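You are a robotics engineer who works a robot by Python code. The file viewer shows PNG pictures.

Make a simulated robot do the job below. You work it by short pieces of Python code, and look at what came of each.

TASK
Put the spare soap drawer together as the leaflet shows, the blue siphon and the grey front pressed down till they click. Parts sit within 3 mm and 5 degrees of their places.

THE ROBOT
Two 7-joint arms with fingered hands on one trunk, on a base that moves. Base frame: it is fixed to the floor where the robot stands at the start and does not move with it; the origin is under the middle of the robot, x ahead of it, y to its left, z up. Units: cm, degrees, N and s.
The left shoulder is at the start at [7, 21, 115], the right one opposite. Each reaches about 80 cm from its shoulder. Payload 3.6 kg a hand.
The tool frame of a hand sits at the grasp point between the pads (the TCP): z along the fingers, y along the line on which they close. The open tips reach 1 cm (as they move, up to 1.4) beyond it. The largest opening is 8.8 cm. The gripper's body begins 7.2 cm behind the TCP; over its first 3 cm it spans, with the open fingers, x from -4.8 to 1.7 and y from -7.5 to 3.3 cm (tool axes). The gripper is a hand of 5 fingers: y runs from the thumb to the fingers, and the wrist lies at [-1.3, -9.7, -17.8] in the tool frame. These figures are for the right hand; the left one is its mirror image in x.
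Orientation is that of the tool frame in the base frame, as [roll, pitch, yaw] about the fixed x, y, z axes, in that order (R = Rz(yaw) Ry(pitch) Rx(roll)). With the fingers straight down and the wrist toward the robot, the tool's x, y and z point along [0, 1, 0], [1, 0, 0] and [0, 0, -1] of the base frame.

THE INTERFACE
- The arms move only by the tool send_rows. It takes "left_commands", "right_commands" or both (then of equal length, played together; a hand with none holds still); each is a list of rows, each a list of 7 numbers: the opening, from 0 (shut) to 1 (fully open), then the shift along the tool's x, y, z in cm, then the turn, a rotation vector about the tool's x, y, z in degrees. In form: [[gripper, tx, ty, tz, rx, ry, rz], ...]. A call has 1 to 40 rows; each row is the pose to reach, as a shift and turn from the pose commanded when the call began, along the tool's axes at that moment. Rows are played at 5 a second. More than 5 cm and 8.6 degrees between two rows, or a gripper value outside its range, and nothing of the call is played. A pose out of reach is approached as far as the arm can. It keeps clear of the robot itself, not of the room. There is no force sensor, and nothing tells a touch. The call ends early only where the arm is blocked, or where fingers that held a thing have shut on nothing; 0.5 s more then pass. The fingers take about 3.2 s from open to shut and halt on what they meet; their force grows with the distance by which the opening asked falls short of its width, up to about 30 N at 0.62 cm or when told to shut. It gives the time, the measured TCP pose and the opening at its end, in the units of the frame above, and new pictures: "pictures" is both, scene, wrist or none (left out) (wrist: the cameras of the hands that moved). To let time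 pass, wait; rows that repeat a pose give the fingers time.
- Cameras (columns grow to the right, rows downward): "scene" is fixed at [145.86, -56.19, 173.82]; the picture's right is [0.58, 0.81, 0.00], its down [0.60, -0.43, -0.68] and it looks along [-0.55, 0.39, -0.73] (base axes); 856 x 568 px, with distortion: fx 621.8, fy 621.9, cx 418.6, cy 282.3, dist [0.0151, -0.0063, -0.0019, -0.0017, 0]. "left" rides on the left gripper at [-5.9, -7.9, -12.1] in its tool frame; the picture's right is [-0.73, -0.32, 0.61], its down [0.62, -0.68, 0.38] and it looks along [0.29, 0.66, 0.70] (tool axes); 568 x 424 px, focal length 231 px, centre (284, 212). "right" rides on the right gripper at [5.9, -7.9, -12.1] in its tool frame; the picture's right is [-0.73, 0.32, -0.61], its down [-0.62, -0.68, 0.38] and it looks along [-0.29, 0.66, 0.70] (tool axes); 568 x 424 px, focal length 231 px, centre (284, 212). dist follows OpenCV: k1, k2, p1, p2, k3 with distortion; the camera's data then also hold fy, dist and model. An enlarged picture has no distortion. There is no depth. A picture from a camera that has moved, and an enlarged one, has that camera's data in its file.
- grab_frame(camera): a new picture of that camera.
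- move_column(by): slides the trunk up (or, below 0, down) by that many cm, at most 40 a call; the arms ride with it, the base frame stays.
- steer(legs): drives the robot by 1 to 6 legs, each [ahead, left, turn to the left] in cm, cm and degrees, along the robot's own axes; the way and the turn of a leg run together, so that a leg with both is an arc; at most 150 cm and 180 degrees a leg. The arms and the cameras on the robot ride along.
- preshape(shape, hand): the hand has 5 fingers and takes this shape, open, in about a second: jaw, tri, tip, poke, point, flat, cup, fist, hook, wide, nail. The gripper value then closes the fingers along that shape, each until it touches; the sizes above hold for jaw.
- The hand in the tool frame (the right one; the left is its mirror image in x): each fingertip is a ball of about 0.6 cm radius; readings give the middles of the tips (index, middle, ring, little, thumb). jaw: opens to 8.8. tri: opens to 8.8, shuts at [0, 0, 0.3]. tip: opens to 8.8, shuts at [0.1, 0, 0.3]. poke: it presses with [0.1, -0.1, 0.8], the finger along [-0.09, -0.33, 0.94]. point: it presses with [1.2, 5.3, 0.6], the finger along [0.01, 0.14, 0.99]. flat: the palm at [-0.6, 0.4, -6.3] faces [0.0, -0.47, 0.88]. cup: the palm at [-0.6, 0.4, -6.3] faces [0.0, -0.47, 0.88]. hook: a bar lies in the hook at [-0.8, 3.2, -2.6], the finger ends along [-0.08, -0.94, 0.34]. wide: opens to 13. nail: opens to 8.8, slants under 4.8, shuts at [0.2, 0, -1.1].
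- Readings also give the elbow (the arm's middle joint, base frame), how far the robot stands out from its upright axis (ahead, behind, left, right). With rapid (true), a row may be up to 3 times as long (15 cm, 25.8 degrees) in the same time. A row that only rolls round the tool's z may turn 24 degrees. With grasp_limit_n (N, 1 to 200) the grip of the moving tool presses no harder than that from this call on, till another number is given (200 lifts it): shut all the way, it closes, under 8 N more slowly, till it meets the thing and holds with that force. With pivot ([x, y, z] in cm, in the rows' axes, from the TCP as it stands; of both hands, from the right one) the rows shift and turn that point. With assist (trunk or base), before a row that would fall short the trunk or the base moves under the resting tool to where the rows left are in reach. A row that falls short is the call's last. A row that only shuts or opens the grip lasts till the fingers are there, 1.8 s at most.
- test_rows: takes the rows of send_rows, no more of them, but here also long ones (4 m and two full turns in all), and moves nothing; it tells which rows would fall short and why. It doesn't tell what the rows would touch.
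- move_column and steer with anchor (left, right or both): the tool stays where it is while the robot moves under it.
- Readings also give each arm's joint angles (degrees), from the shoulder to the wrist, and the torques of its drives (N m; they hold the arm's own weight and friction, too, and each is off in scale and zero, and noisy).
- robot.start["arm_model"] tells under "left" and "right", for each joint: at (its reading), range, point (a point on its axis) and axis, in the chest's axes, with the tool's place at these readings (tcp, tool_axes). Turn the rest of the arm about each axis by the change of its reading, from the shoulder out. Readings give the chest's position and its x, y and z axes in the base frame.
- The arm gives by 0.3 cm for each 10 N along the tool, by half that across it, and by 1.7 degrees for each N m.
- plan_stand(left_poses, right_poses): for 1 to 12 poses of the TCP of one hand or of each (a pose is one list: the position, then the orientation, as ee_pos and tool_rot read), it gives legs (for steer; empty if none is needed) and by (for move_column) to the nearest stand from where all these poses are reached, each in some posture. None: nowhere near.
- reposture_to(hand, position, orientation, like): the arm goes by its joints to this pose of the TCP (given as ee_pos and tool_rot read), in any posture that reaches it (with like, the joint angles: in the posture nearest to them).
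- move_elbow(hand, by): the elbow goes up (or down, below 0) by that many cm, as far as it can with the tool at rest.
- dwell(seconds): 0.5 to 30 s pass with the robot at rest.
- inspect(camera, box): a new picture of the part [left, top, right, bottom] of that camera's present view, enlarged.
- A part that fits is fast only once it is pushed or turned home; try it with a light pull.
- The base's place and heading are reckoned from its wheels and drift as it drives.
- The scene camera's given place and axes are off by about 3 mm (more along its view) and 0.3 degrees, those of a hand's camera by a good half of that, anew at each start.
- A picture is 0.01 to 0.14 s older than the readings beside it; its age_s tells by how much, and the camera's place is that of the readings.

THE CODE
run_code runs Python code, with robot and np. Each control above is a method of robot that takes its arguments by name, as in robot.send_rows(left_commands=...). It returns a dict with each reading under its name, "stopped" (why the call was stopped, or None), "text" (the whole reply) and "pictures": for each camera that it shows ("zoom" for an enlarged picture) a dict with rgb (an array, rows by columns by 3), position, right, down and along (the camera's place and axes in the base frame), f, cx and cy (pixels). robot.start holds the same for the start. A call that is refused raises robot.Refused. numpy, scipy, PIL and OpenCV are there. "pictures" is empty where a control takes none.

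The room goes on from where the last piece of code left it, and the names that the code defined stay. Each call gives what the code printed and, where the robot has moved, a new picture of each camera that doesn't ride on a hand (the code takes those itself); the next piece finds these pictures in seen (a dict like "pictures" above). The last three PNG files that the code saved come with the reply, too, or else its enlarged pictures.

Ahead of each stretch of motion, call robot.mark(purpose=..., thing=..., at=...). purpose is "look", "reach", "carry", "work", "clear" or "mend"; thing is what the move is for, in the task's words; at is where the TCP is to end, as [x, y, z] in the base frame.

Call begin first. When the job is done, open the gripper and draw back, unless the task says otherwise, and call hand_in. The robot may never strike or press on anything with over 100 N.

Request:
begin()

```text
The code runs in /workdir/runs/start0.
t: 0.0
left_ee_pos: [52.57, 21.73, 109.15]
left_tool_rot: [-179.9, 0.0, 90.0]
left_gripper_width: 8.77
left_shape: jaw
left_fingertips: [[-0.48, 4.91, 0.19], [0.91, 5.06, 0.27], [2.28, 4.99, -0.02], [3.62, 4.85, -1.72], [-0.08, -5.02, 0.1]]
left_joint angles: [106.9, 57.7, -87.6, 113.7, 74.1, -80.9, 57.0]
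left_joint torques: [12.12, -2.01, 5.35, -1.63, -0.32, 0.38, 0.3]
left_elbow: [25.04, 45.43, 120.46]
right_ee_pos: [52.71, -19.85, 104.0]
right_tool_rot: [-179.9, 0.0, 90.0]
right_gripper_width: 8.76
right_shape: jaw
right_fingertips: [[0.48, 4.85, 0.25], [-0.93, 5.02, 0.35], [-2.31, 5.05, 0.0], [-3.67, 4.76, -1.63], [-0.05, -4.95, 0.17]]
right_joint angles: [94.4, 56.1, -82.1, 116.8, -115.0, 80.9, -118.6]
right_joint torques: [10.28, -0.14, 6.34, -0.19, -0.29, -0.3, 0.04]
right_elbow: [26.44, -45.09, 116.79]
trunk travel left (down, up): [-68.6, 25.4]
robot x, y, heading: [-0.44, -0.28, 0.0]
stands out: [59.1, 26.7, 52.0, 51.6]
chest position: [0.41, 0.01, 114.98]
chest axes: [[1.0, 0.0, -0.0028], [0.0, 1.0, -0.0001], [0.0028, 0.0001, 1.0]]
at 0 s; pictures: scene
```

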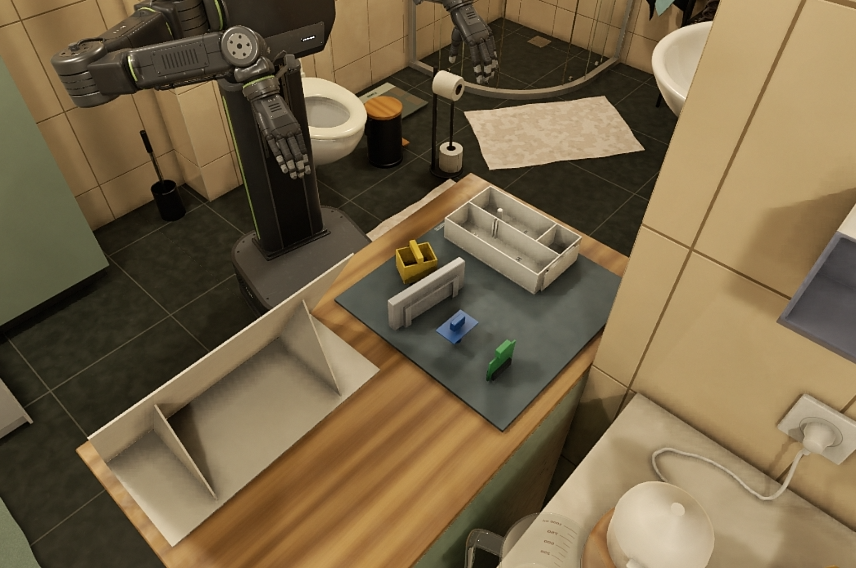

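```python
from PIL import Image
def save(p,name):
    Image.fromarray(np.asarray(p['rgb']).astype(np.uint8)).save(name)
print(robot.start.keys())
print(robot.start['arm_model'])
r=robot.inspect(camera='scene',box=[330,160,640,440]); print(r['text']); save(r['pictures']['zoom'],'z0.png')
for c in ['left','right']:
    r=robot.grab_frame(camera=c); print(r['text']); p=r['pictures'][c]; save(p,c+'0.png'); print({k:v for k,v in p.items() if k!='rgb'})
```

```text
dict_keys(['stopped', 'text', 't', 'left_ee_pos', 'left_tool_rot', 'left_gripper_width', 'left_shape', 'left_fingertips', 'left_joint angles', 'left_joint torques', 'left_elbow', 'right_ee_pos', 'right_tool_rot', 'right_gripper_width', 'right_shape', 'right_fingertips', 'right_joint angles', 'right_joint torques', 'right_elbow', 'trunk travel left (down, up)', 'robot x, y, heading', 'stands out', 'chest position', 'chest axes', 'pictures', 'arm_model'])
{'left': {'at': [106.89, 57.69, -87.63, 113.69, 74.09, -80.94, 57.04], 'range': [[-66.0, 170.0], [-23.0, 147.0], [-147.0, 147.0], [2.0, 144.0], [-164.0, 164.0], [-81.0, 81.0], [-172.0, 172.0]], 'point': [[6.68, 14.23, 0.03], [6.68, 21.02, 0.03], [11.38, 28.8, 1.48], [24.67, 45.4, 5.68], [31.84, 39.3, 8.3], [42.19, 22.9, 12.25], [45.52, 22.9, 7.88]], 'axis': [[0.0, -1.0, -0.0001], [-0.2932, -0.0001, 0.956], [-0.5109, -0.8452, -0.1567], [0.3263, -0.022, -0.945], [-0.523, 0.8286, -0.1999], [-0.6678, -0.544, -0.5081], [-0.6054, -0.0002, 0.7959]], 'slides': [False, False, False, False, False, False, False], 'tcp': [51.96, 21.64, -5.48], 'tool_axes': [[-0.0001, 1.0, 0.0002], [1.0, 0.0001, 0.0045], [0.0045, 0.0002, -1.0]]}, 'right': {'at': [94.36, 56.12, -82.06, 116.77, -114.99, 80.94, -118.61], 'range': [[-66.0, 170.0], [-23.0, 147.0], [-147.0, 147.0], [2.0, 144.0], [-164.0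, 164.0], [-81.0, 81.0], [-172.0, 172.0]], 'point': [[6.68, -14.24, 0.03], [6.68, -21.04, 0.03], [11.8, -28.68, 0.44], [26.08, -44.9, 1.97], [32.98, -38.25, 3.85], [42.33, -21.08, 7.04], [45.66, -21.08, 2.66]], 'axis': [[0.0, -1.0, -0.0001], [0.0788, 0.0001, -0.9969], [0.5557, -0.8302, 0.0439], [-0.1924, -0.077, 0.9783], [0.4718, 0.8669, 0.161], [-0.6987, 0.4789, -0.5315], [0.6055, 0.0001, -0.7959]], 'slides': [False, False, False, False, False, False, False], 'tcp': [52.1, -19.82, -10.7], 'tool_axes': [[0.0, 1.0, 0.0001], [1.0, 0.0, 0.0046], [0.0046, 0.0001, -1.0]]}}
2.03 times; it has an f, cx and cy of its own
taken
{'position': array([ 44.67,  15.85, 121.42]), 'right': array([-0.323 , -0.7263, -0.6068]), 'down': array([-0.6817,  0.6233, -0.3832]), 'along': array([ 0.6566,  0.2899, -0.6964]), 'f': 231.1, 'cx': 284.0, 'cy': 212.0, 'age_s': 0.019}
taken
{'position': array([ 44.77, -13.84, 116.02]), 'right': array([ 0.3244, -0.7255,  0.6069]), 'down': array([-0.6816, -0.6242, -0.3819]), 'along': array([ 0.6559, -0.2898, -0.6971]), 'f': 231.1, 'cx': 284.0, 'cy': 212.0, 'age_s': 0.023}
at 0 s; pictures: z0.png, left0.png, right0.png
```

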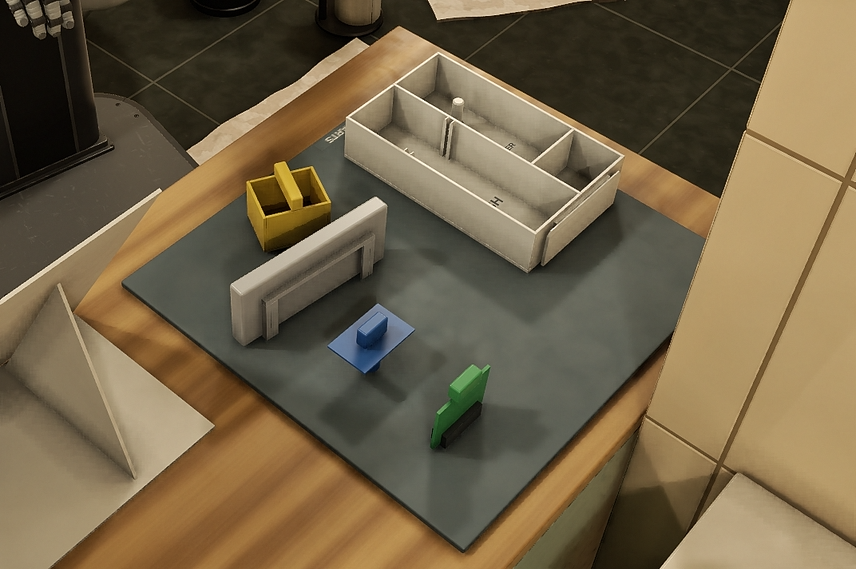

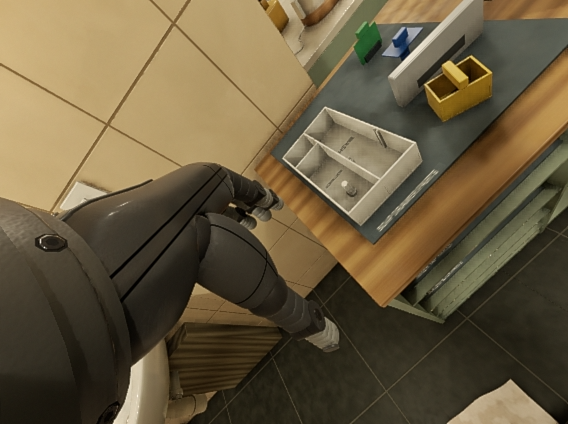

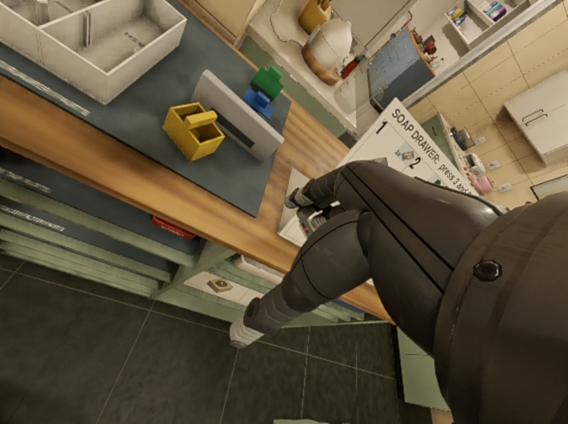

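```python
def zoom(cam,box,name):
    r=robot.inspect(camera=cam,box=box); p=r['pictures']['zoom']; save(p,name); return p
Z={}
Z['r0']=zoom('right',[330,80,510,215],'a.png')
Z['l0']=zoom('left',[270,95,450,230],'b.png')
Z['l1']=zoom('left',[340,0,510,128],'c.png')
print({k:v for k,v in Z['l0'].items() if k!='rgb'})
sc=robot.start['pictures']['scene'];print({k:v for k,v in sc.items() if k!='rgb'})
```

```text
{'position': array([ 44.67,  15.85, 121.42]), 'right': array([-0.323 , -0.7263, -0.6068]), 'down': array([-0.6817,  0.6233, -0.3832]), 'along': array([ 0.6566,  0.2899, -0.6964]), 'f': 725.7, 'cx': 45.3, 'cy': 367.5, 'age_s': 0.019}
{'position': array([145.86, -56.19, 173.82]), 'right': array([0.5817, 0.8134, 0.    ]), 'down': array([ 0.5972, -0.427 , -0.679 ]), 'along': array([-0.5523,  0.3949, -0.7341]), 'f': 621.8, 'cx': 418.6, 'cy': 282.3, 'fy': 621.9, 'dist': array([ 0.0151, -0.0063, -0.0019, -0.0017,  0.    ]), 'model': 'radial', 'age_s': 0.04}
at 0 s; pictures: a.png, b.png, c.png
```

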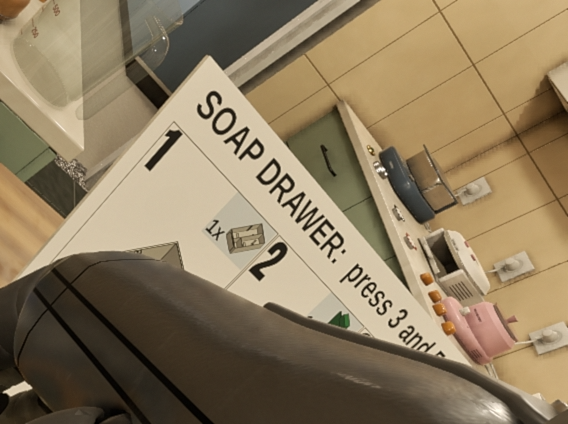

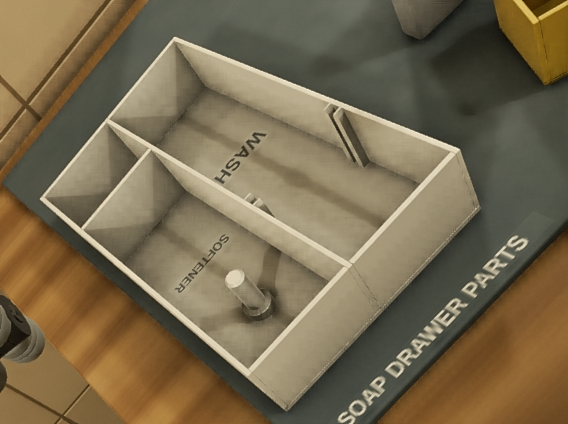

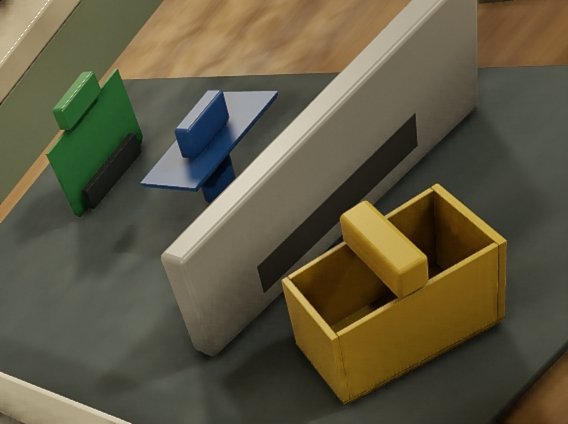

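```python
Z['s_tray']=zoom('scene',[428,178,598,298],'a.png')
Z['s_front']=zoom('scene',[360,232,510,334],'b.png')
Z['s_bg']=zoom('scene',[420,300,546,386],'c.png')
print({k:v for k,v in Z['s_tray'].items() if k!='rgb'}, Z['s_tray']['rgb'].shape)
```

```text
{'position': array([145.86, -56.19, 173.82]), 'right': array([0.5817, 0.8134, 0.    ]), 'down': array([ 0.5972, -0.427 , -0.679 ]), 'along': array([-0.5523,  0.3949, -0.7341]), 'f': 2945.8, 'cx': -19.5, 'cy': 493.5, 'age_s': 0.04} (569, 856, 3)
at 0 s; pictures: a.png, b.png, c.png
```

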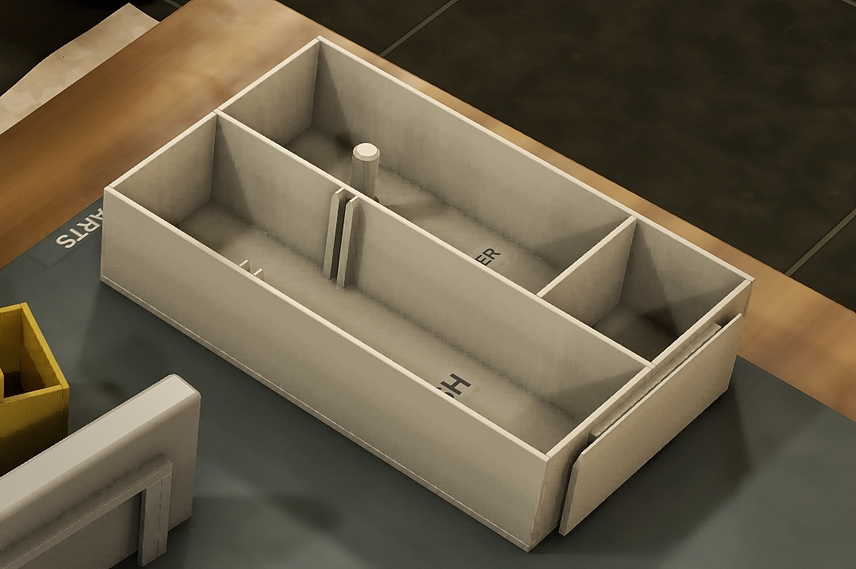

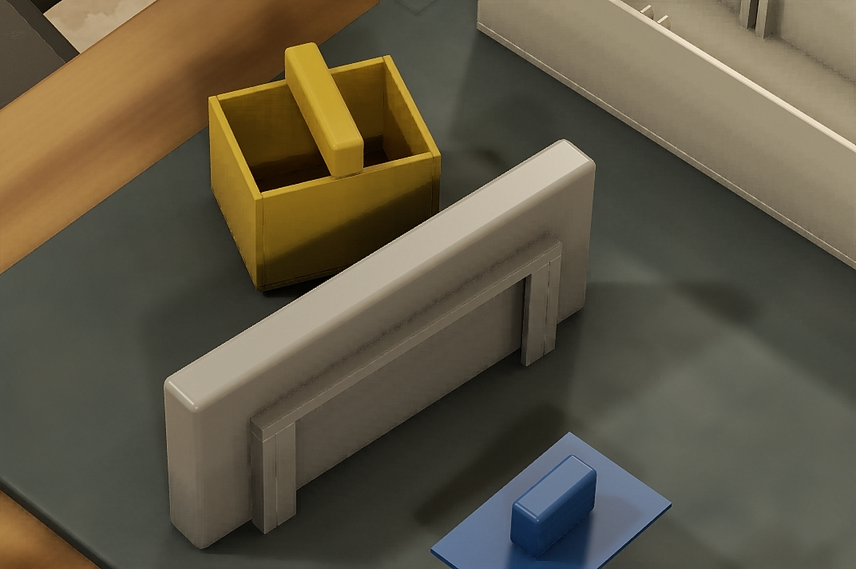

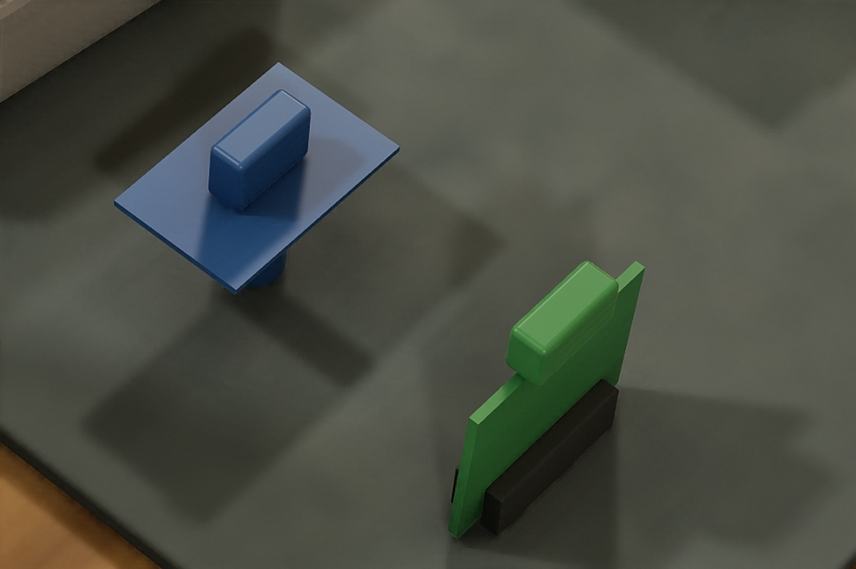

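```python
import cv2
from scipy.spatial.transform import Rotation as Rot
np.set_printoptions(precision=2,suppress=True,linewidth=160)
def ray(p,uv):
    u,v=uv
    if 'dist' in p:
        K=np.array([[p['f'],0,p['cx']],[0,p.get('fy',p['f']),p['cy']],[0,0,1.]])
        x,y=cv2.undistortPoints(np.array([[[u,v]]],float),K,np.array(p['dist'],float))[0,0]
    else:
        x=(u-p['cx'])/p['f'];y=(v-p['cy'])/p['f']
    d=np.array(p['right'])*x+np.array(p['down'])*y+np.array(p['along'])
    return np.array(p['position'],float),d/np.linalg.norm(d)
def proj(p,X):
    X=np.atleast_2d(X)-np.array(p['position'])
    z=X@np.array(p['along']);x=X@np.array(p['right'])/z;y=X@np.array(p['down'])/z
    if 'dist' in p:
        k1,k2,p1,p2,k3=p['dist'];r2=x*x+y*y;k=1+k1*r2+k2*r2*r2
        x,y=x*k+2*p1*x*y+p2*(r2+2*x*x),y*k+p1*(r2+2*y*y)+2*p2*x*y
    return np.c_[p['cx']+p['f']*x,p['cy']+p.get('fy',p['f'])*y]
def onz(p,uv,z):
    o,d=ray(p,uv);return o+d*(z-o[2])/d[2]
def tri(*obs):
    A=np.zeros((3,3));b=np.zeros(3);rs=[]
    for p,uv in obs:
        o,d=ray(p,uv);M=np.eye(3)-np.outer(d,d);A+=M;b+=M@o;rs.append((o,M))
    X=np.linalg.solve(A,b)
    return X,[round(float(np.linalg.norm(M@(X-o))),2) for o,M in rs]
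for n,a,b in [('nr',(105,188),(459,149)),('nl',(319,37),(247,376)),('fl',(753,280),(41,199)),('fr',(547,459),(175,38)),('peg',(366,150),(235,278)),('nr bottom',(101,278),(480,208))]:
    print(n,*tri((Z['s_tray'],a),(Z['l0'],b)))
for n,a,b in [('y1',(209,97),(506,241)),('y2',(388,55),(337,335)),('y3',(440,153),(283,279)),('y4',(257,198),(436,184)),('f bottom',(584,308),(197,350))]:
    print(n,*tri((Z['s_front'],a),(Z['l1'],b)))
for n,a,b in [('b1',(278,63),(196,188)),('b2',(399,148),(141,182)),('b4',(114,203),(278,91)),('g1',(638,261),(50,154)),('g2',(470,418),(119,69))]:
    print(n,*tri((Z['s_bg'],a),(Z['l1'],b)))
print(tri((sc,(352,254)),(Z['r0'],(208,55))))
```

```text
nr [69.38  4.83 87.9 ] [0.32, 0.32]
nl [66.55 19.71 87.54] [0.16, 0.16]
fl [90.18 24.16 87.75] [0.03, 0.03]
fr [92.95  9.43 87.98] [0.13, 0.13]
peg [73.12 17.01 86.57] [0.19, 0.19]
nr bottom [69.34  4.84 82.47] [0.32, 0.32]
y1 [70.85 -8.58 87.57] [0.37, 0.37]
y2 [72.86 -2.2  87.6 ] [0.41, 0.41]
y3 [78.01 -3.59 87.6 ] [0.31, 0.31]
y4 [ 76.06 -10.07  87.64] [0.34, 0.34]
f bottom [83.26 -0.9  82.47] [0.27, 0.27]
b1 [90.02 -7.1  86.41] [0.23, 0.23]
b2 [94.41 -6.28 86.46] [0.18, 0.18]
b4 [ 91.35 -13.8   86.47] [0.24, 0.24]
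g1 [102.05  -4.66  88.26] [0.19, 0.19]
g2 [103.34 -11.45  88.29] [0.19, 0.19]
(array([ 86.1 , -25.73, 108.33]), [0.02, 0.02])
at 0 s; pictures: none, as the robot has not moved
```

```python
L0=robot.grab_frame(camera='left')['pictures']['left'];R0=robot.grab_frame(camera='right')['pictures']['right']
print('table corner',tri((sc,(469,173)),(L0,(383,307))))
for n,uv in [('tc',(469,173)),('tnear right',(77,449)),('mat nl',(335,299)),('mat fr',(503,429)),('table far',(413,567)),('table left',(628,258)),('leaf base',(379,371)),('leaf base2',(173,545))]:
    print(n,onz(sc,uv,82))
print('leaf top2',onz(sc,(88,438),108.3))
print('leaf base near',onz(R0,(277,235),82),onz(R0,(291,168),82))
print('cabinet foot',onz(L0,(443,323),0),onz(R0,(157,300),0),onz(R0,(0,255),0))
print('wall',onz(sc,(628,258),82),onz(sc,(593,362),82))
Z['base']=zoom('scene',[200,170,420,320],'a.png')
Z['under']=zoom('left',[360,140,568,340],'b.png')
Z['under2']=zoom('right',[0,140,300,360],'c.png')
down=[180,0,90]
print(robot.plan_stand(right_poses=[[102.7,-8,89,180,0,101],[77,10,89,180,0,101],[73,17,89,180,0,101]])['text'])
```

```text
table corner (array([53.49, 24.65, 80.74]), [0.24, 0.24])
tc [54.78 23.81 82.  ]
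tnear right [ 74.64 -72.55  82.  ]
mat nl [ 70.88 -22.73  82.  ]
mat fr [111.75 -14.65  82.  ]
table far [120.9  -39.28  82.  ]
table left [96.61 32.73 82.  ]
leaf base [ 90.16 -25.01  82.  ]
leaf base2 [ 98.23 -65.6   82.  ]
leaf top2 [ 94.34 -66.45 108.3 ]
leaf base near [ 70.88 -28.74  82.  ] [ 89.43 -24.67  82.  ]
cabinet foot [54.67 24.23  0.  ] [ 66.28 -26.55   0.  ] [54.76 23.37  0.  ]
wall [96.61 32.73 82.  ] [110.93   7.36  82.  ]
legs: [[30.0, 0.0, 0.0], [0.0, 0.0, 30.0]]
by: 0.0
at 0 s; pictures: scene, a.png, b.png, c.png
```

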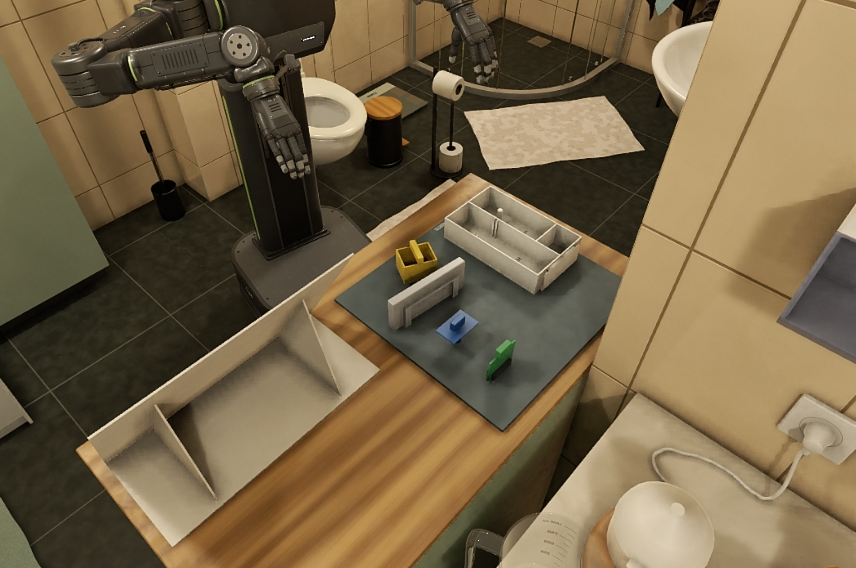

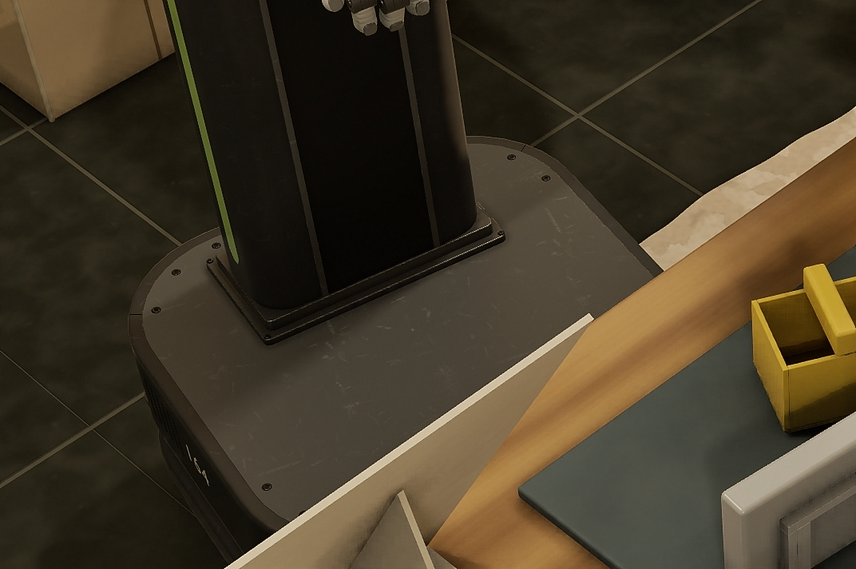

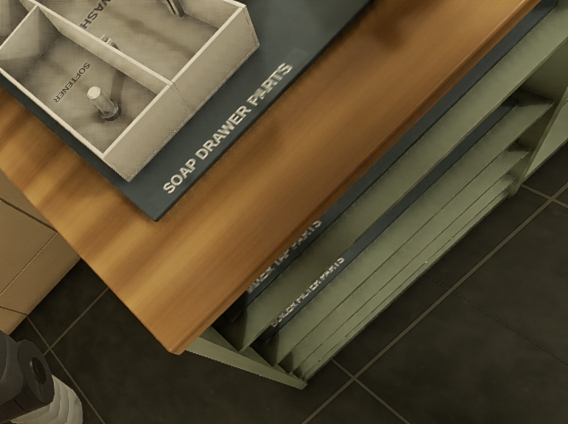

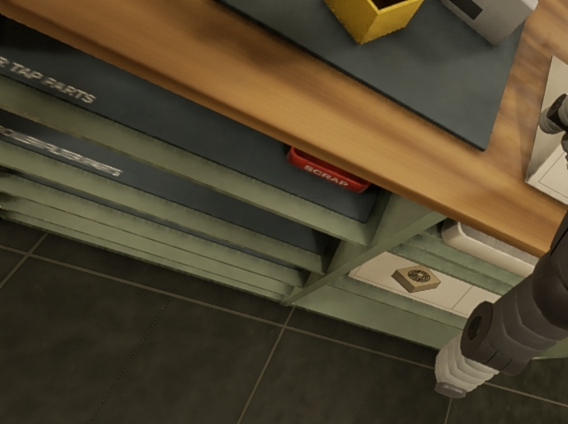

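```python
from scipy.optimize import least_squares
for z in [20,25,30,35]:
    print(z,[onz(Z['base'],uv,z)[:2] for uv in [(156,310),(546,178),(176,272),(511,157),(267,487),(130,330),(272,533),(660,268)]])
AM=robot.start['arm_model']
def fk_chest(h,q):
    m=AM[h];R=np.eye(3);t=np.zeros(3);pts=[]
    for i in range(7):
        a=np.array(m['axis'][i]);a=a/np.linalg.norm(a);p=np.array(m['point'][i])
        pts.append(R@p+t)
        Ri=Rot.from_rotvec(a*np.radians(q[i]-m['at'][i])).as_matrix()
        t=t+R@(p-Ri@p);R=R@Ri
    return R@np.array(m['tcp'])+t, R@np.array(m['tool_axes']).T, np.array(pts)
def Rz(a): return Rot.from_euler('z',a,degrees=True).as_matrix()
def RPY(e): return Rot.from_euler('xyz',e,degrees=True).as_matrix()
def Rdown(ydir): return RPY([180,0,90+ydir])   # ydir: heading of the tool's y
def ik(h,P,R,chest,head,q0=None,w=0.002):
    m=AM[h];lo,hi=np.array(m['range']).T
    Pc=Rz(-head)@(np.array(P)-chest);Rc=Rz(-head)@R
    q0=np.clip(m['at'] if q0 is None else q0,lo+.5,hi-.5)
    def f(q):
        p,r,_=fk_chest(h,q)
        return np.r_[p-Pc,Rot.from_matrix(r@Rc.T).as_rotvec()*20,w*(q-q0)]
    s=least_squares(f,q0,bounds=(lo,hi),max_nfev=60)
    return s.x,np.linalg.norm(s.fun[:6])
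def campose(h,P,R):
    s=1 if h=='right' else -1
    return dict(position=P+R@np.array([5.9*s,-7.9,-12.1]),right=R@np.array([-.7255,.3237*s,-.607*s]),down=R@np.array([-.6238*s,-.6816,.3825]),along=R@np.array([-.29*s,.656,.697]),f=231.1,cx=284.,cy=212.)
leaf=np.array([[86.1,-25.7,108.3],[94.3,-66.5,108.3],[79,-69.4,82.3],[70.9,-28.7,82.3]])
P0=np.array(robot.start['right_ee_pos']);Rr=RPY(robot.start['right_tool_rot'])
W=P0+Rr@np.array([-1.3,-9.7,-17.8])
print(proj(R0,leaf))
for yaw in [-30,-40,-50,-60]:
  for pit in [0,15]:
    R=Rz(yaw)@Rot.from_euler('y',pit,degrees=True).as_matrix()@Rr;P=W-R@np.array([-1.3,-9.7,-17.8])
    print(yaw,pit,P,proj(campose('right',P,R),leaf).round().tolist(),ik('right',P,R,np.array([.41,0,115]),0))
```

```text
20 [array([-18.66, -16.6 ]), array([-13.53,  22.42]), array([-22.31, -12.9 ]), array([-18.26,  21.21]), array([  7.26, -18.  ]), array([-17.61, -19.66]), array([ 12.24, -19.99]), array([ 3.83, 24.6 ])]
25 [array([-13.31, -17.88]), array([-8.35, 19.86]), array([-16.84, -14.31]), array([-12.92,  18.69]), array([ 11.76, -19.25]), array([-12.3 , -20.85]), array([ 16.59, -21.17]), array([ 8.45, 21.98])]
30 [array([ -7.96, -19.17]), array([-3.16, 17.31]), array([-11.38, -15.71]), array([-7.59, 16.17]), array([ 16.27, -20.49]), array([ -6.98, -22.03]), array([ 20.93, -22.35]), array([13.07, 19.35])]
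35 [array([ -2.61, -20.46]), array([ 2.02, 14.75]), array([ -5.91, -17.12]), array([-2.25, 13.66]), array([ 20.77, -21.73]), array([ -1.67, -23.22]), array([ 25.27, -23.52]), array([17.68, 16.72])]
[[395.45  97.38]
 [499.69 220.96]
 [399.25 302.22]
 [277.79 234.33]]
-30 0 [ 52.06 -24.86 104.  ] [[284.0, -37.0], [419.0, 90.0], [350.0, 197.0], [215.0, 183.0]] (array([ 123.96,   52.56, -118.71,  116.08, -109.51,   81.  ,  -86.98]), np.float64(0.0017736752717494684))
-30 15 [ 47.79 -22.39 102.1 ] [[363.0, -169.0], [516.0, 16.0], [401.0, 153.0], [262.0, 129.0]] (array([ 123.31,   52.78, -117.89,  116.1 ,  -94.58,   81.  ,  -89.46]), np.float64(0.0015187090545168886))
-40 0 [ 51.28 -26.37 104.  ] [[224.0, -100.0], [389.0, 47.0], [330.0, 168.0], [186.0, 171.0]] (array([ 131.8 ,   49.25, -128.83,  116.07, -105.39,   81.  ,  -77.23]), np.float64(0.0018655398134131693))
-40 15 [ 47.5  -23.19 102.1 ] [[293.0, -264.0], [486.0, -47.0], [382.0, 118.0], [235.0, 114.0]] (array([ 128.23,   50.95, -124.16,  116.08,  -92.14,   81.  ,  -80.03]), np.float64(0.0016238119212520345))
-50 0 [ 50.25 -27.72 104.  ] [[133.0, -189.0], [354.0, 0.0], [306.0, 140.0], [152.0, 161.0]] (array([ 137.86,   45.42, -137.09,  116.06, -100.41,   81.  ,  -68.2 ]), np.float64(0.0018362535533816857))
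-50 15 [ 47.08 -23.94 102.1 ] [[186.0, -399.0], [450.0, -119.0], [359.0, 84.0], [204.0, 103.0]] (array([ 132.5 ,   48.88, -129.77,  116.07,  -89.12,   81.  ,  -70.87]), np.float64(0.0016792551414302563))
-60 0 [ 49.   -28.87 104.  ] [[-25.0, -335.0], [312.0, -55.0], [278.0, 112.0], [111.0, 154.0]] (array([ 142.43,   41.42, -143.75,  116.05,  -94.74,   81.  ,  -59.9 ]), np.float64(0.001769385215263334))
-60 15 [ 46.53 -24.59 102.1 ] [[-4.0, -623.0], [403.0, -205.0], [331.0, 51.0], [168.0, 95.0]] (array([ 136.11,   46.68, -134.65,  116.06,  -85.63,   81.  ,  -62.  ]), np.float64(0.001705037768839603))
at 0 s; pictures: none, as the robot has not moved
```

```python
from scipy.optimize import minimize
free=np.array([[3,3],[565,3],[565,185],[505,200],[440,172],[380,153],[335,158],[280,195],[280,250],[222,330],[222,420],[3,420]],np.float32)
lp=np.array([leaf[i]*(1-t)+leaf[(i+1)%4]*t for i in range(4) for t in np.linspace(0,1,6)[:-1]])
lp=leaf.mean(0)+(lp-leaf.mean(0))*0.97
def lookcost(x):
    R=Rot.from_rotvec(np.radians(x[3:])).as_matrix()@Rr;P=P0+x[:3]
    uv=proj(campose('right',P,R),lp)
    d=np.array([cv2.pointPolygonTest(free,(float(a),float(b)),True) for a,b in uv])
    return np.sum(np.minimum(d-3,0)**2)*.5+np.sum(x[:3]**2)*1.+np.sum(x[3:]**2)*.15
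best=min((minimize(lookcost,np.array([0,-5,0,0,0,-30.])+np.random.randn(6)*5,method='Powell') for _ in range(8)),key=lambda s:s.fun)
best=minimize(lookcost,best.x,method='Nelder-Mead',options=dict(maxiter=4000))
x=best.x;print(x,best.fun)
Rl=Rot.from_rotvec(np.radians(x[3:])).as_matrix()@Rr;Pl=P0+x[:3]
print(Pl,proj(campose('right',Pl,Rl),leaf),ik('right',Pl,Rl,np.array([.41,0,115]),0))
```

```text
[ -3.32  -2.45   3.51 -24.33  -3.89 -29.74] 259.2084238551925
[ 49.39 -22.3  107.51] [[283.56  -1.45]
 [346.86 131.53]
 [277.94 202.59]
 [162.67 159.62]] (array([ 144.81,   22.87, -141.41,  117.12,  -96.01,   81.  ,  -81.38]), np.float64(0.0015952269777325956))
at 0 s; pictures: none, as the robot has not moved
```

```python
from scipy.spatial.transform import Slerp
S={'last':robot.start}
CMD={h:[np.array(robot.start[h+'_ee_pos'],float),RPY(robot.start[h+'_tool_rot']),1.0] for h in ['left','right']}
def meas(h,r=None):
    r=r or S['last'];return np.array(r[h+'_ee_pos'],float),RPY(r[h+'_tool_rot'])
def sync(r,hands=('left','right')):
    S['last']=r
    for h in hands: CMD[h][0],CMD[h][1]=meas(h,r)
def path(h,wps,v=3.5,w=7.,smooth=2.,nmin=1,ease=True):
    """wps: (P,R,g); gives world poses per row, corners rounded"""
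    pts=[tuple(CMD[h])]+[(np.array(p,float),r,g) for p,r,g in wps]
    s=[0]
    for a,b in zip(pts,pts[1:]):
        s.append(s[-1]+max(np.linalg.norm(b[0]-a[0])/v,np.degrees(Rot.from_matrix(b[1]@a[1].T).magnitude())/w,1e-3))
    s=np.array(s);N=400;u=np.linspace(0,s[-1],N)
    Pd=np.array([np.interp(u,s,[p[0][k] for p in pts]) for k in range(3)]).T
    k=int(min(N//2-1,smooth/v/s[-1]*N))
    if k>0 and len(wps)>1:
        Pd=np.array([Pd[i-min(k,i,N-1-i):i+min(k,i,N-1-i)+1].mean(0) for i in range(N)])
    sl=Slerp(s,Rot.from_matrix([p[1] for p in pts]))
    n=max(nmin,int(np.ceil(s[-1]))+(2 if ease and s[-1]>2 else 0))
    wt=np.ones(n)
    if ease and n>=5: wt[[0,-1]]=.35;wt[[1,-2]]=.7
    t=np.clip(np.cumsum(wt)/wt.sum()*s[-1],0,s[-1])
    return [(np.array([np.interp(x,u,Pd[:,k]) for k in range(3)]),sl(x).as_matrix(),float(np.interp(x,s,[p[2] for p in pts]))) for x in t]
def torows(h,poses):
    P,R,_=CMD[h]
    return [[float(g)]+(R.T@(p-P)).tolist()+np.degrees(Rot.from_matrix(R.T@r).as_rotvec()).tolist() for p,r,g in poses]
def rep(h,r=None):
    r=r or S['last']
    print(h,'t',r['t'],'stop',r['stopped'],'pos',r[h+'_ee_pos'],'rot',r[h+'_tool_rot'],'w',r[h+'_gripper_width'],'cmd',CMD[h][0],'\n  q',r[h+'_joint angles'],'tau',r[h+'_joint torques'],'\n  tips',r[h+'_fingertips'],'chest',r['chest position'])
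def play(h,poses,**kw):
    r=robot.send_rows(**{h+'_commands':torows(h,poses)},**kw);S['last']=r
    CMD[h]=list(poses[-1])
    if r['stopped']: print(r['text']);sync(r,[h])
    rep(h);return r
def go(h,wps,v=3.5,w=7.,smooth=2.,nmin=1,**kw): return play(h,path(h,wps,v,w,smooth,nmin),**kw)
ps=path('right',[(Pl,Rl,1.)])
print(robot.test_rows(right_commands=torows('right',ps))['text'])
```

```text
every row is in reach
right fingertips at the last pose, as now bent (base frame): [[53.7, -24.2, 108.0], [53.1, -25.4, 108.5], [52.4, -26.4, 109.3], [51.7, -26.7, 111.2], [44.9, -20.0, 106.6]]
at 0 s; pictures: scene
```

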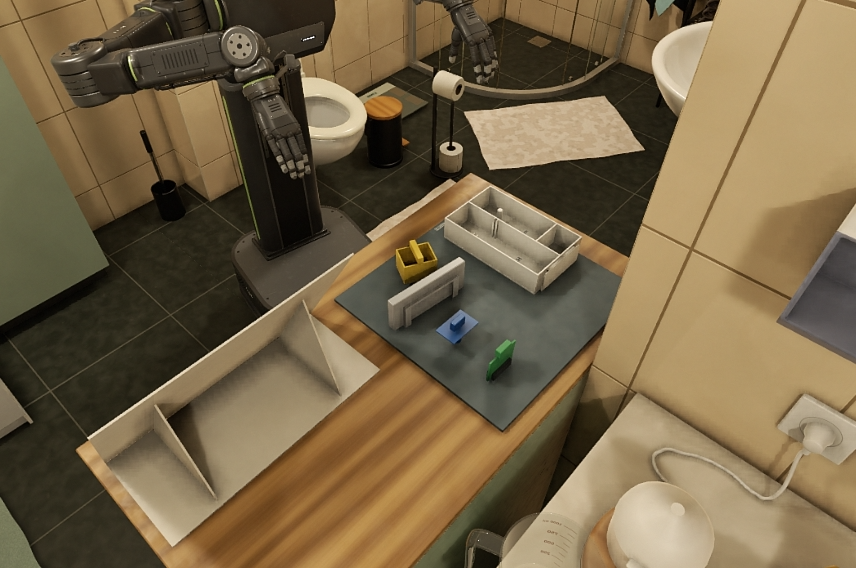

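```python
def zq(cam,box): return robot.inspect(camera=cam,box=[int(b) for b in box])['pictures']['zoom']
Z['r_parts']=zq('right',[150,55,300,167]);Z['r_tray']=zq('right',[0,0,190,142])
robot.mark(purpose='look',thing='leaflet',at=Pl.tolist())
r=play('right',ps,pictures='wrist');R1=r['pictures']['right'];save(R1,'a.png')
Z['leaf']=zoom('right',[115,0,395,209],'b.png')
```

```text
right t 2.6 stop None pos [49.32, -22.21, 107.57] rot [169.3, 22.3, 57.5] w 8.76 cmd [ 49.39 -22.3  107.51] 
  q [145.6, 22.7, -141.5, 117.9, -95.9, 81.2, -80.8] tau [9.84, -0.93, 3.75, -2.85, -0.32, 0.39, 0.12] 
  tips [[0.48, 4.85, 0.25], [-0.93, 5.02, 0.35], [-2.31, 5.05, 0.0], [-3.67, 4.76, -1.63], [-0.05, -4.95, 0.17]] chest [0.41, 0.07, 115.05]
at 3 s; pictures: scene, a.png, b.png
```

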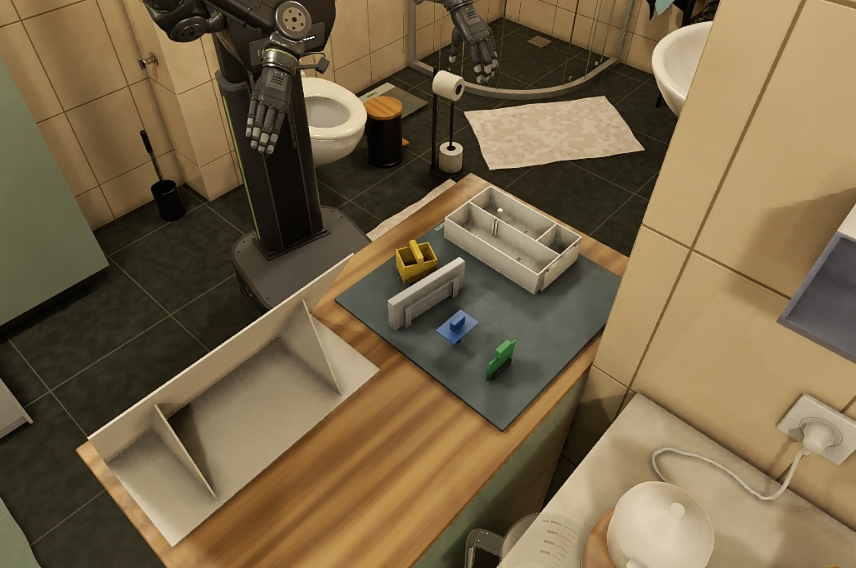

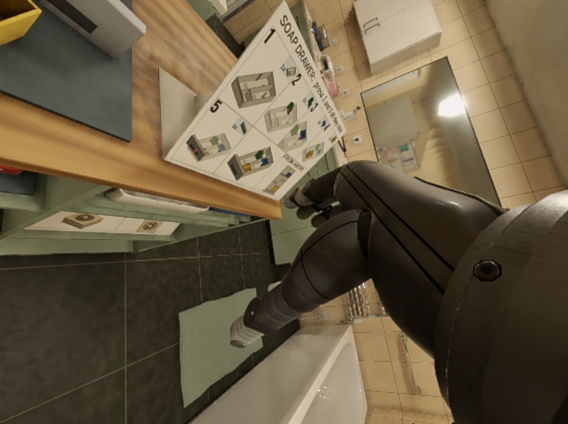

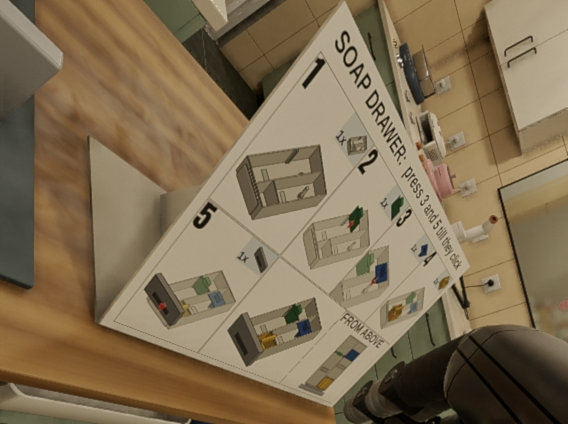

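```python
def mosaic(cam,box,zf=6):
    Wd,Hd=(856,568) if cam=='scene' else (568,424)
    bw,bh=Wd/zf,Hd/zf;out=[]
    nx=max(1,int(np.ceil((box[2]-box[0]-bw)/(bw*.9)))+1);ny=max(1,int(np.ceil((box[3]-box[1]-bh)/(bh*.9)))+1)
    for x in (np.linspace(box[0],box[2]-bw,nx) if nx>1 else [(box[0]+box[2]-bw)/2]):
        for y in (np.linspace(box[1],box[3]-bh,ny) if ny>1 else [(box[1]+box[3]-bh)/2]):
            x=np.clip(x,0,Wd-bw);y=np.clip(y,0,Hd-bh)
            out.append(zq(cam,[x,y,x+bw,y+bh]))
    return out
def render(tiles,X):
    sh=X.shape[:2];acc=np.zeros(sh+(3,));ws=np.zeros(sh)
    for p in tiles:
        uv=proj(p,X.reshape(-1,3)).reshape(sh+(2,)).astype(np.float32);H,Wd=p['rgb'].shape[:2]
        w=np.clip(np.minimum(np.minimum(uv[...,0],Wd-1-uv[...,0]),np.minimum(uv[...,1],H-1-uv[...,1])),0,20)
        w=w*(((X-p['position'])@p['along'])>0)
        acc+=cv2.remap(np.asarray(p['rgb']).astype(np.float32),uv[...,0],uv[...,1],cv2.INTER_CUBIC)*w[...,None];ws+=w
    return np.clip(acc/np.maximum(ws,1e-6)[...,None],0,255).astype(np.uint8)
LT=mosaic('right',[160,0,352,205])
c=np.array([[344,1],[470,267],[332,407],[100,322]],np.float32)
Hm=cv2.getPerspectiveTransform(np.array([[0,0],[1680,0],[1680,1200],[0,1200]],np.float32),c)
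gx,gy=np.meshgrid(np.arange(1680),np.arange(1200));uv=cv2.perspectiveTransform(np.stack([gx,gy],-1).astype(np.float32),Hm)
p=Z['leaf'];X=p['position']+50*(p['along']+((uv[...,0]-p['cx'])/p['f'])[...,None]*p['right']+((uv[...,1]-p['cy'])/p['f'])[...,None]*p['down'])
im=render(LT,X);Image.fromarray(im).save('leaf.png')
```

```text
at 3 s; pictures: leaf.png
```

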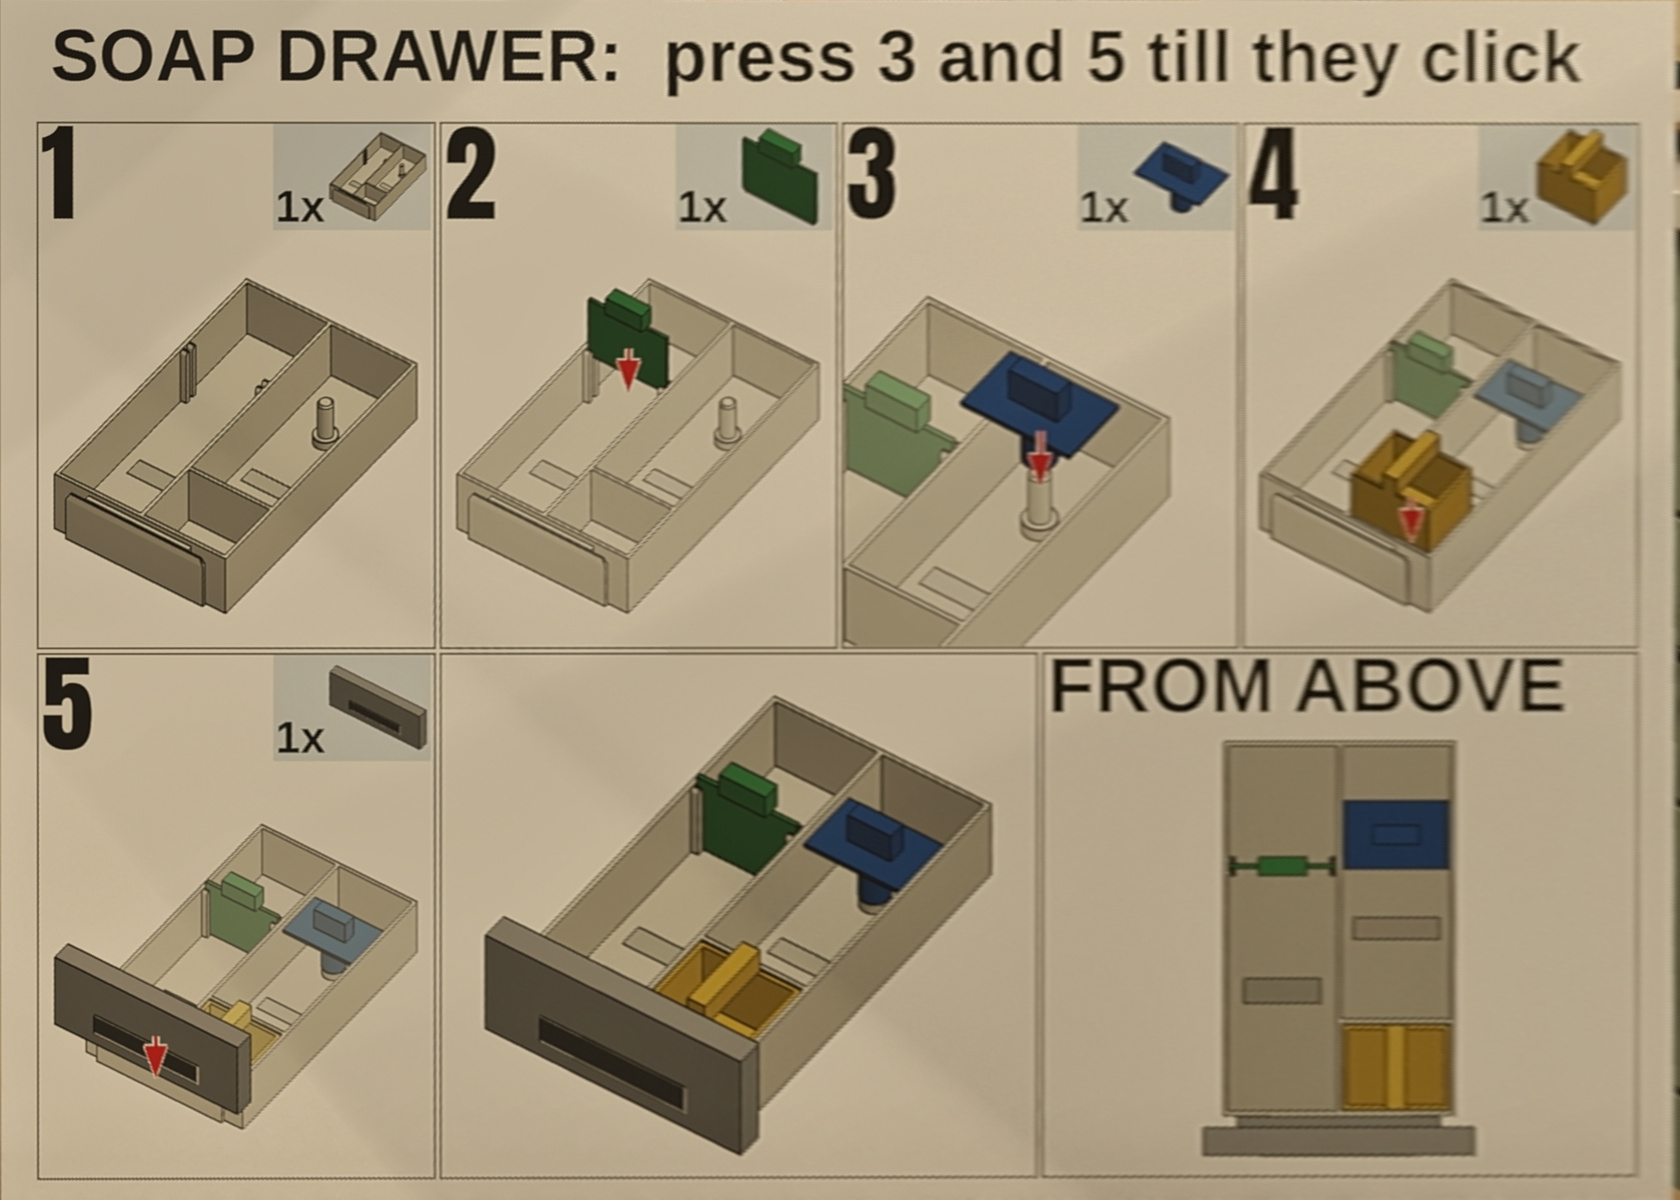

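```python
ST0=mosaic('scene',[380,178,590,390]);LT0=mosaic('left',[275,0,500,230])
print(len(ST0),len(LT0))
Z['base2']=zoom('scene',[222,225,372,325],'a.png')
for z in [20,24,26,28,30]:
    print(z,[onz(Z['base'],uv,z)[:2] for uv in [(268,343),(505,237),(207,265)]])
print(S['last']['stands out'])
```

```text
6 12
20 [array([ -8.67, -10.06]), array([-8.45, 14.84]), array([-21.49, -10.1 ])]
24 [array([ -4.65, -11.26]), array([-4.44, 12.99]), array([-17.14, -11.3 ])]
26 [array([ -2.64, -11.86]), array([-2.43, 12.07]), array([-14.96, -11.9 ])]
28 [array([ -0.63, -12.46]), array([-0.43, 11.15]), array([-12.79, -12.5 ])]
30 [array([  1.38, -13.06]), array([ 1.58, 10.22]), array([-10.61, -13.1 ])]
[58.9, 26.7, 52.0, 38.3]
at 3 s; pictures: a.png
```

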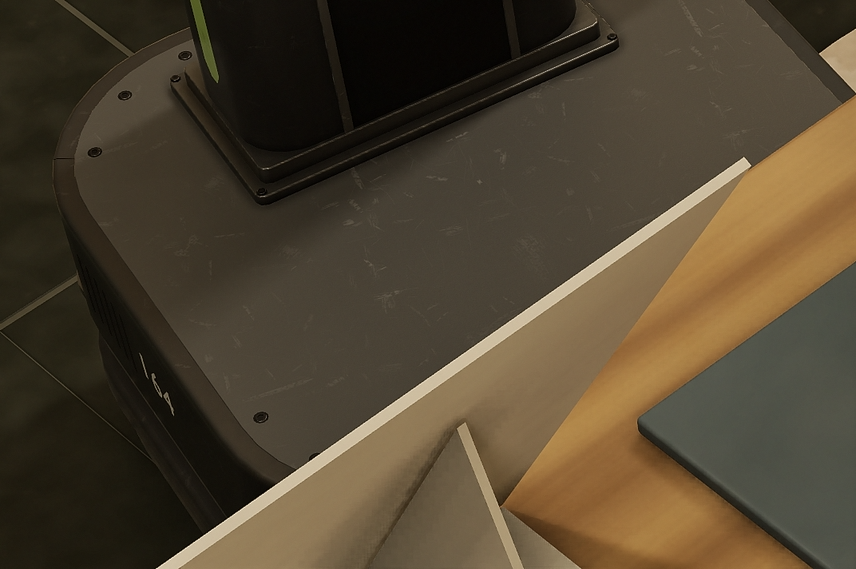

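```python
TH=11.2
def T2W(u,v,z): return Rz(TH)@np.array([u,v,z],float)
def W2T(P): return Rz(-TH)@np.array(P,float)
rng=np.random.default_rng(0)
def feas(h,P,R,chest,head,n=4):
    lo,hi=np.array(AM[h]['range']).T
    b=ik(h,P,R,chest,head)
    for i in range(n):
        if b[1]<.05:break
        c=ik(h,P,R,chest,head,q0=lo+(hi-lo)*rng.uniform(.15,.85,7))
        if c[1]<b[1]:b=c
    return b
tasks={'g pick':('right',(99.1,-28,89.2),0),'g place':('right',(77,-5,95),0),'b pick':('right',(89.1,-28,87.5),0),'b place':('right',(75,2.4,88.5),0),
'y pick R':('right',(71.8,-20.6,88.6),63),'y place R':('right',(90.3,2.4,89),90),'y pick L':('left',(71.8,-20.6,88.6),-117),'y place L':('left',(90.3,2.4,89),-90),
'f pick R0':('right',(80.5,-26,89),0),'f pick R180':('right',(80.5,-26,89),180),'f pick L180':('left',(80.5,-26,89),180),'f place R':('right',(95,-1.4,89),0),'f place L':('left',(95,-1.4,89),0)}
for bv in [0,-6]:
  for cz in [115,125,135]:
    ch=T2W(29+.85,bv,cz);print(bv,cz)
    for k,(h,p,yd) in tasks.items():
        q,e=feas(h,T2W(*p),Rdown(yd+TH),ch,TH)
        print('   ',k,round(e,1),q.round())
```

```text
0 115
    g pick 0.0 [  79.   39.  -86.   63. -114.   51. -149.]
    g place 0.0 [  97.   32. -102.  122. -126.   81.  -84.]
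    b pick 0.0 [  77.   57.  -90.   95. -126.   53. -129.]
    b place 0.0 [  93.   15. -109.  114. -132.   81.  -72.]
    y pick R 0.0 [  93.   72. -111.  122.  -86.   39.  160.]
    y place R 1.2 [  96.  -23.  147.   34. -102.  -73. -102.]
    y pick L 0.0 [ 71.  -8. -80.  65.  96. -68. -51.]
    y place L 0.0 [ 73.  15. -71.  52. 100. -71. -61.]
    f pick R0 0.0 [  78.   67.  -92.  118. -133.   61. -117.]
    f pick R180 2.2 [110. -17. 147.  72.  31.  81. -24.]
    f pick L180 9.9 [  85.  -23. -100.   35.  124.  -81. -124.]
    f place R 0.0 [  81.   13.  -91.   68. -130.   65. -115.]
    f place L 0.0 [ 85.   8. -98.  64.  54. -62.  68.]
0 125
    g pick 0.0 [  70.   33.  -87.   51. -116.   39. -151.]
    g place 0.0 [  77.   32. -100.  117. -145.   81.  -86.]
    b pick 0.0 [  67.   51.  -93.   85. -136.   42. -124.]
    b place 0.0 [  72.   16. -106.  105. -150.   81.  -77.]
    y pick R 0.0 [104. -19. 147. 113. 114.  72.  16.]
    y place R 0.0 [ 60.  -8. -25.  26.  54. -75. -78.]
    y pick L 0.0 [ 61. -11. -83.  54.  93. -63. -62.]
    y place L 0.0 [ 65.   8. -70.  36.  98. -66. -74.]
    f pick R0 0.0 [  66.   62.  -95.  109. -148.   51. -109.]
    f pick R180 1.0 [ 94. -12. 147.  56.  32.  81. -20.]
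    f pick L180 10.9 [  71.  -23.  -90.   31.  102.  -79. -128.]
    f place R 0.0 [  71.    8.  -94.   58. -137.   55. -113.]
    f place L 0.0 [  74.    3. -101.   52.   48.  -53.   70.]
0 135
    g pick 0.3 [ 56.   8.  -7.  11.  20. -31. -14.]
    g place 0.0 [  61.   29.  -98.  106. -159.   74.  -88.]
    b pick 0.0 [  56.   42.  -92.   68. -143.   31. -121.]
    b place 0.0 [  56.   14. -104.   90. -164.   73.  -81.]
    y pick R 0.0 [  84.   48. -143.   97. -145.   -2. -144.]
    y place R 2.4 [  57.  -11.  -23.   11. -125.   59.   88.]
    y pick L 0.2 [ 54. -23. -88.  22. 102. -57. -86.]
    y place L 1.8 [ 60.  -4. -63.  11.  97. -59. -94.]
    f pick R0 0.0 [  53.   54.  -93.   95. -160.   42. -103.]
    f pick R180 1.4 [ 76.  -6. 147.  34.  33.  81. -13.]
    f pick L180 12.9 [  61.  -23.  -90.   28.   94.  -70. -133.]
    f place R 0.0 [  62.   -4.  -97.   30. -137.   38. -118.]
    f place L 0.1 [ 55. -23.  26.  11. -60. -33.  34.]
-6 115
    g pick 0.0 [  80.   34.  -87.   65. -119.   53. -140.]
    g place 0.0 [ 100.   20. -104.  115. -123.   81.  -79.]
    b pick 0.0 [  77.   50.  -90.   97. -131.   58. -121.]
    b place 0.0 [  93.    4. -109.  105. -129.   81.  -71.]
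    y pick R 0.0 [ 23.  43. -25. 124.  66. -81. -16.]
    y place R 0.0 [  88.   -5. -114.   33.  -36.   58.  111.]
    y pick L 0.0 [ 71.   4. -80.  79.  97. -68. -49.]
    y place L 0.0 [ 72.  22. -69.  55. 102. -74. -65.]
    f pick R0 0.0 [  77.   58.  -91.  119. -137.   68. -109.]
    f pick R180 2.9 [ 110.  -23.  147.   73. -143.  -81.  158.]
    f pick L180 7.2 [  93.  -23. -122.   35.  148.  -81. -131.]
    f place R 0.0 [  81.    2.  -92.   58. -130.   65. -114.]
    f place L 0.0 [ 85.  18. -97.  72.  54. -61.  67.]
-6 125
    g pick 0.0 [  71.   29.  -90.   54. -122.   42. -140.]
    g place 0.0 [  82.   19. -105.  110. -141.   81.  -79.]
    b pick 0.0 [  67.   45.  -93.   87. -141.   48. -116.]
    b place 0.0 [  73.    5. -108.   96. -146.   81.  -75.]
    y pick R 0.0 [  89.   54. -127.  115. -114.   20. -172.]
    y place R 0.8 [ 66. -17. -22.  11.  51. -66. -80.]
    y pick L 0.0 [ 62.   2. -84.  69.  93. -62. -59.]
    y place L 0.0 [ 64.  16. -69.  41. 100. -69. -77.]
    f pick R0 0.0 [  65.   54.  -94.  111. -151.   59. -103.]
    f pick R180 1.1 [  94.   13. -147.   57.  -33.   81.   19.]
    f pick L180 7.9 [  75.  -23. -106.   27.  119.  -81. -133.]
    f place R 0.0 [  72.   -3.  -95.   45. -135.   54. -114.]
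    f place L 0.0 [  74.   14. -100.   62.   46.  -52.   69.]
-6 135
    g pick 0.0 [  61.   12.  -84.   21. -113.   27. -161.]
    g place 0.0 [  62.   19.  -99.   99. -158.   78.  -86.]
    b pick 0.0 [  57.   37.  -93.   70. -149.   37. -113.]
    b place 0.0 [  55.    3. -103.   80. -162.   74.  -81.]
    y pick R 0.0 [  75.   46. -128.  100. -131.   10. -160.]
    y place R 3.7 [ 58. -14. -48.  11.  76. -51. -86.]
    y pick L 0.0 [ 52.  -6. -84.  48.  92. -58. -76.]
    y place L 1.3 [ 59.   1. -48.  11.  85. -64. -99.]
    f pick R0 0.0 [  54.   47.  -94.   96. -162.   50.  -99.]
    f pick R180 1.3 [  76.    7. -147.   34.  -33.   81.   12.]
    f pick L180 10.0 [  61.  -23.  -90.   22.   94.  -76. -137.]
    f place R 1.1 [ 53. -23.  -3.  11. -38. -35.  42.]
    f place L 0.0 [  64.    3. -103.   39.   45.  -38.   66.]
at 3 s; pictures: none, as the robot has not moved
```

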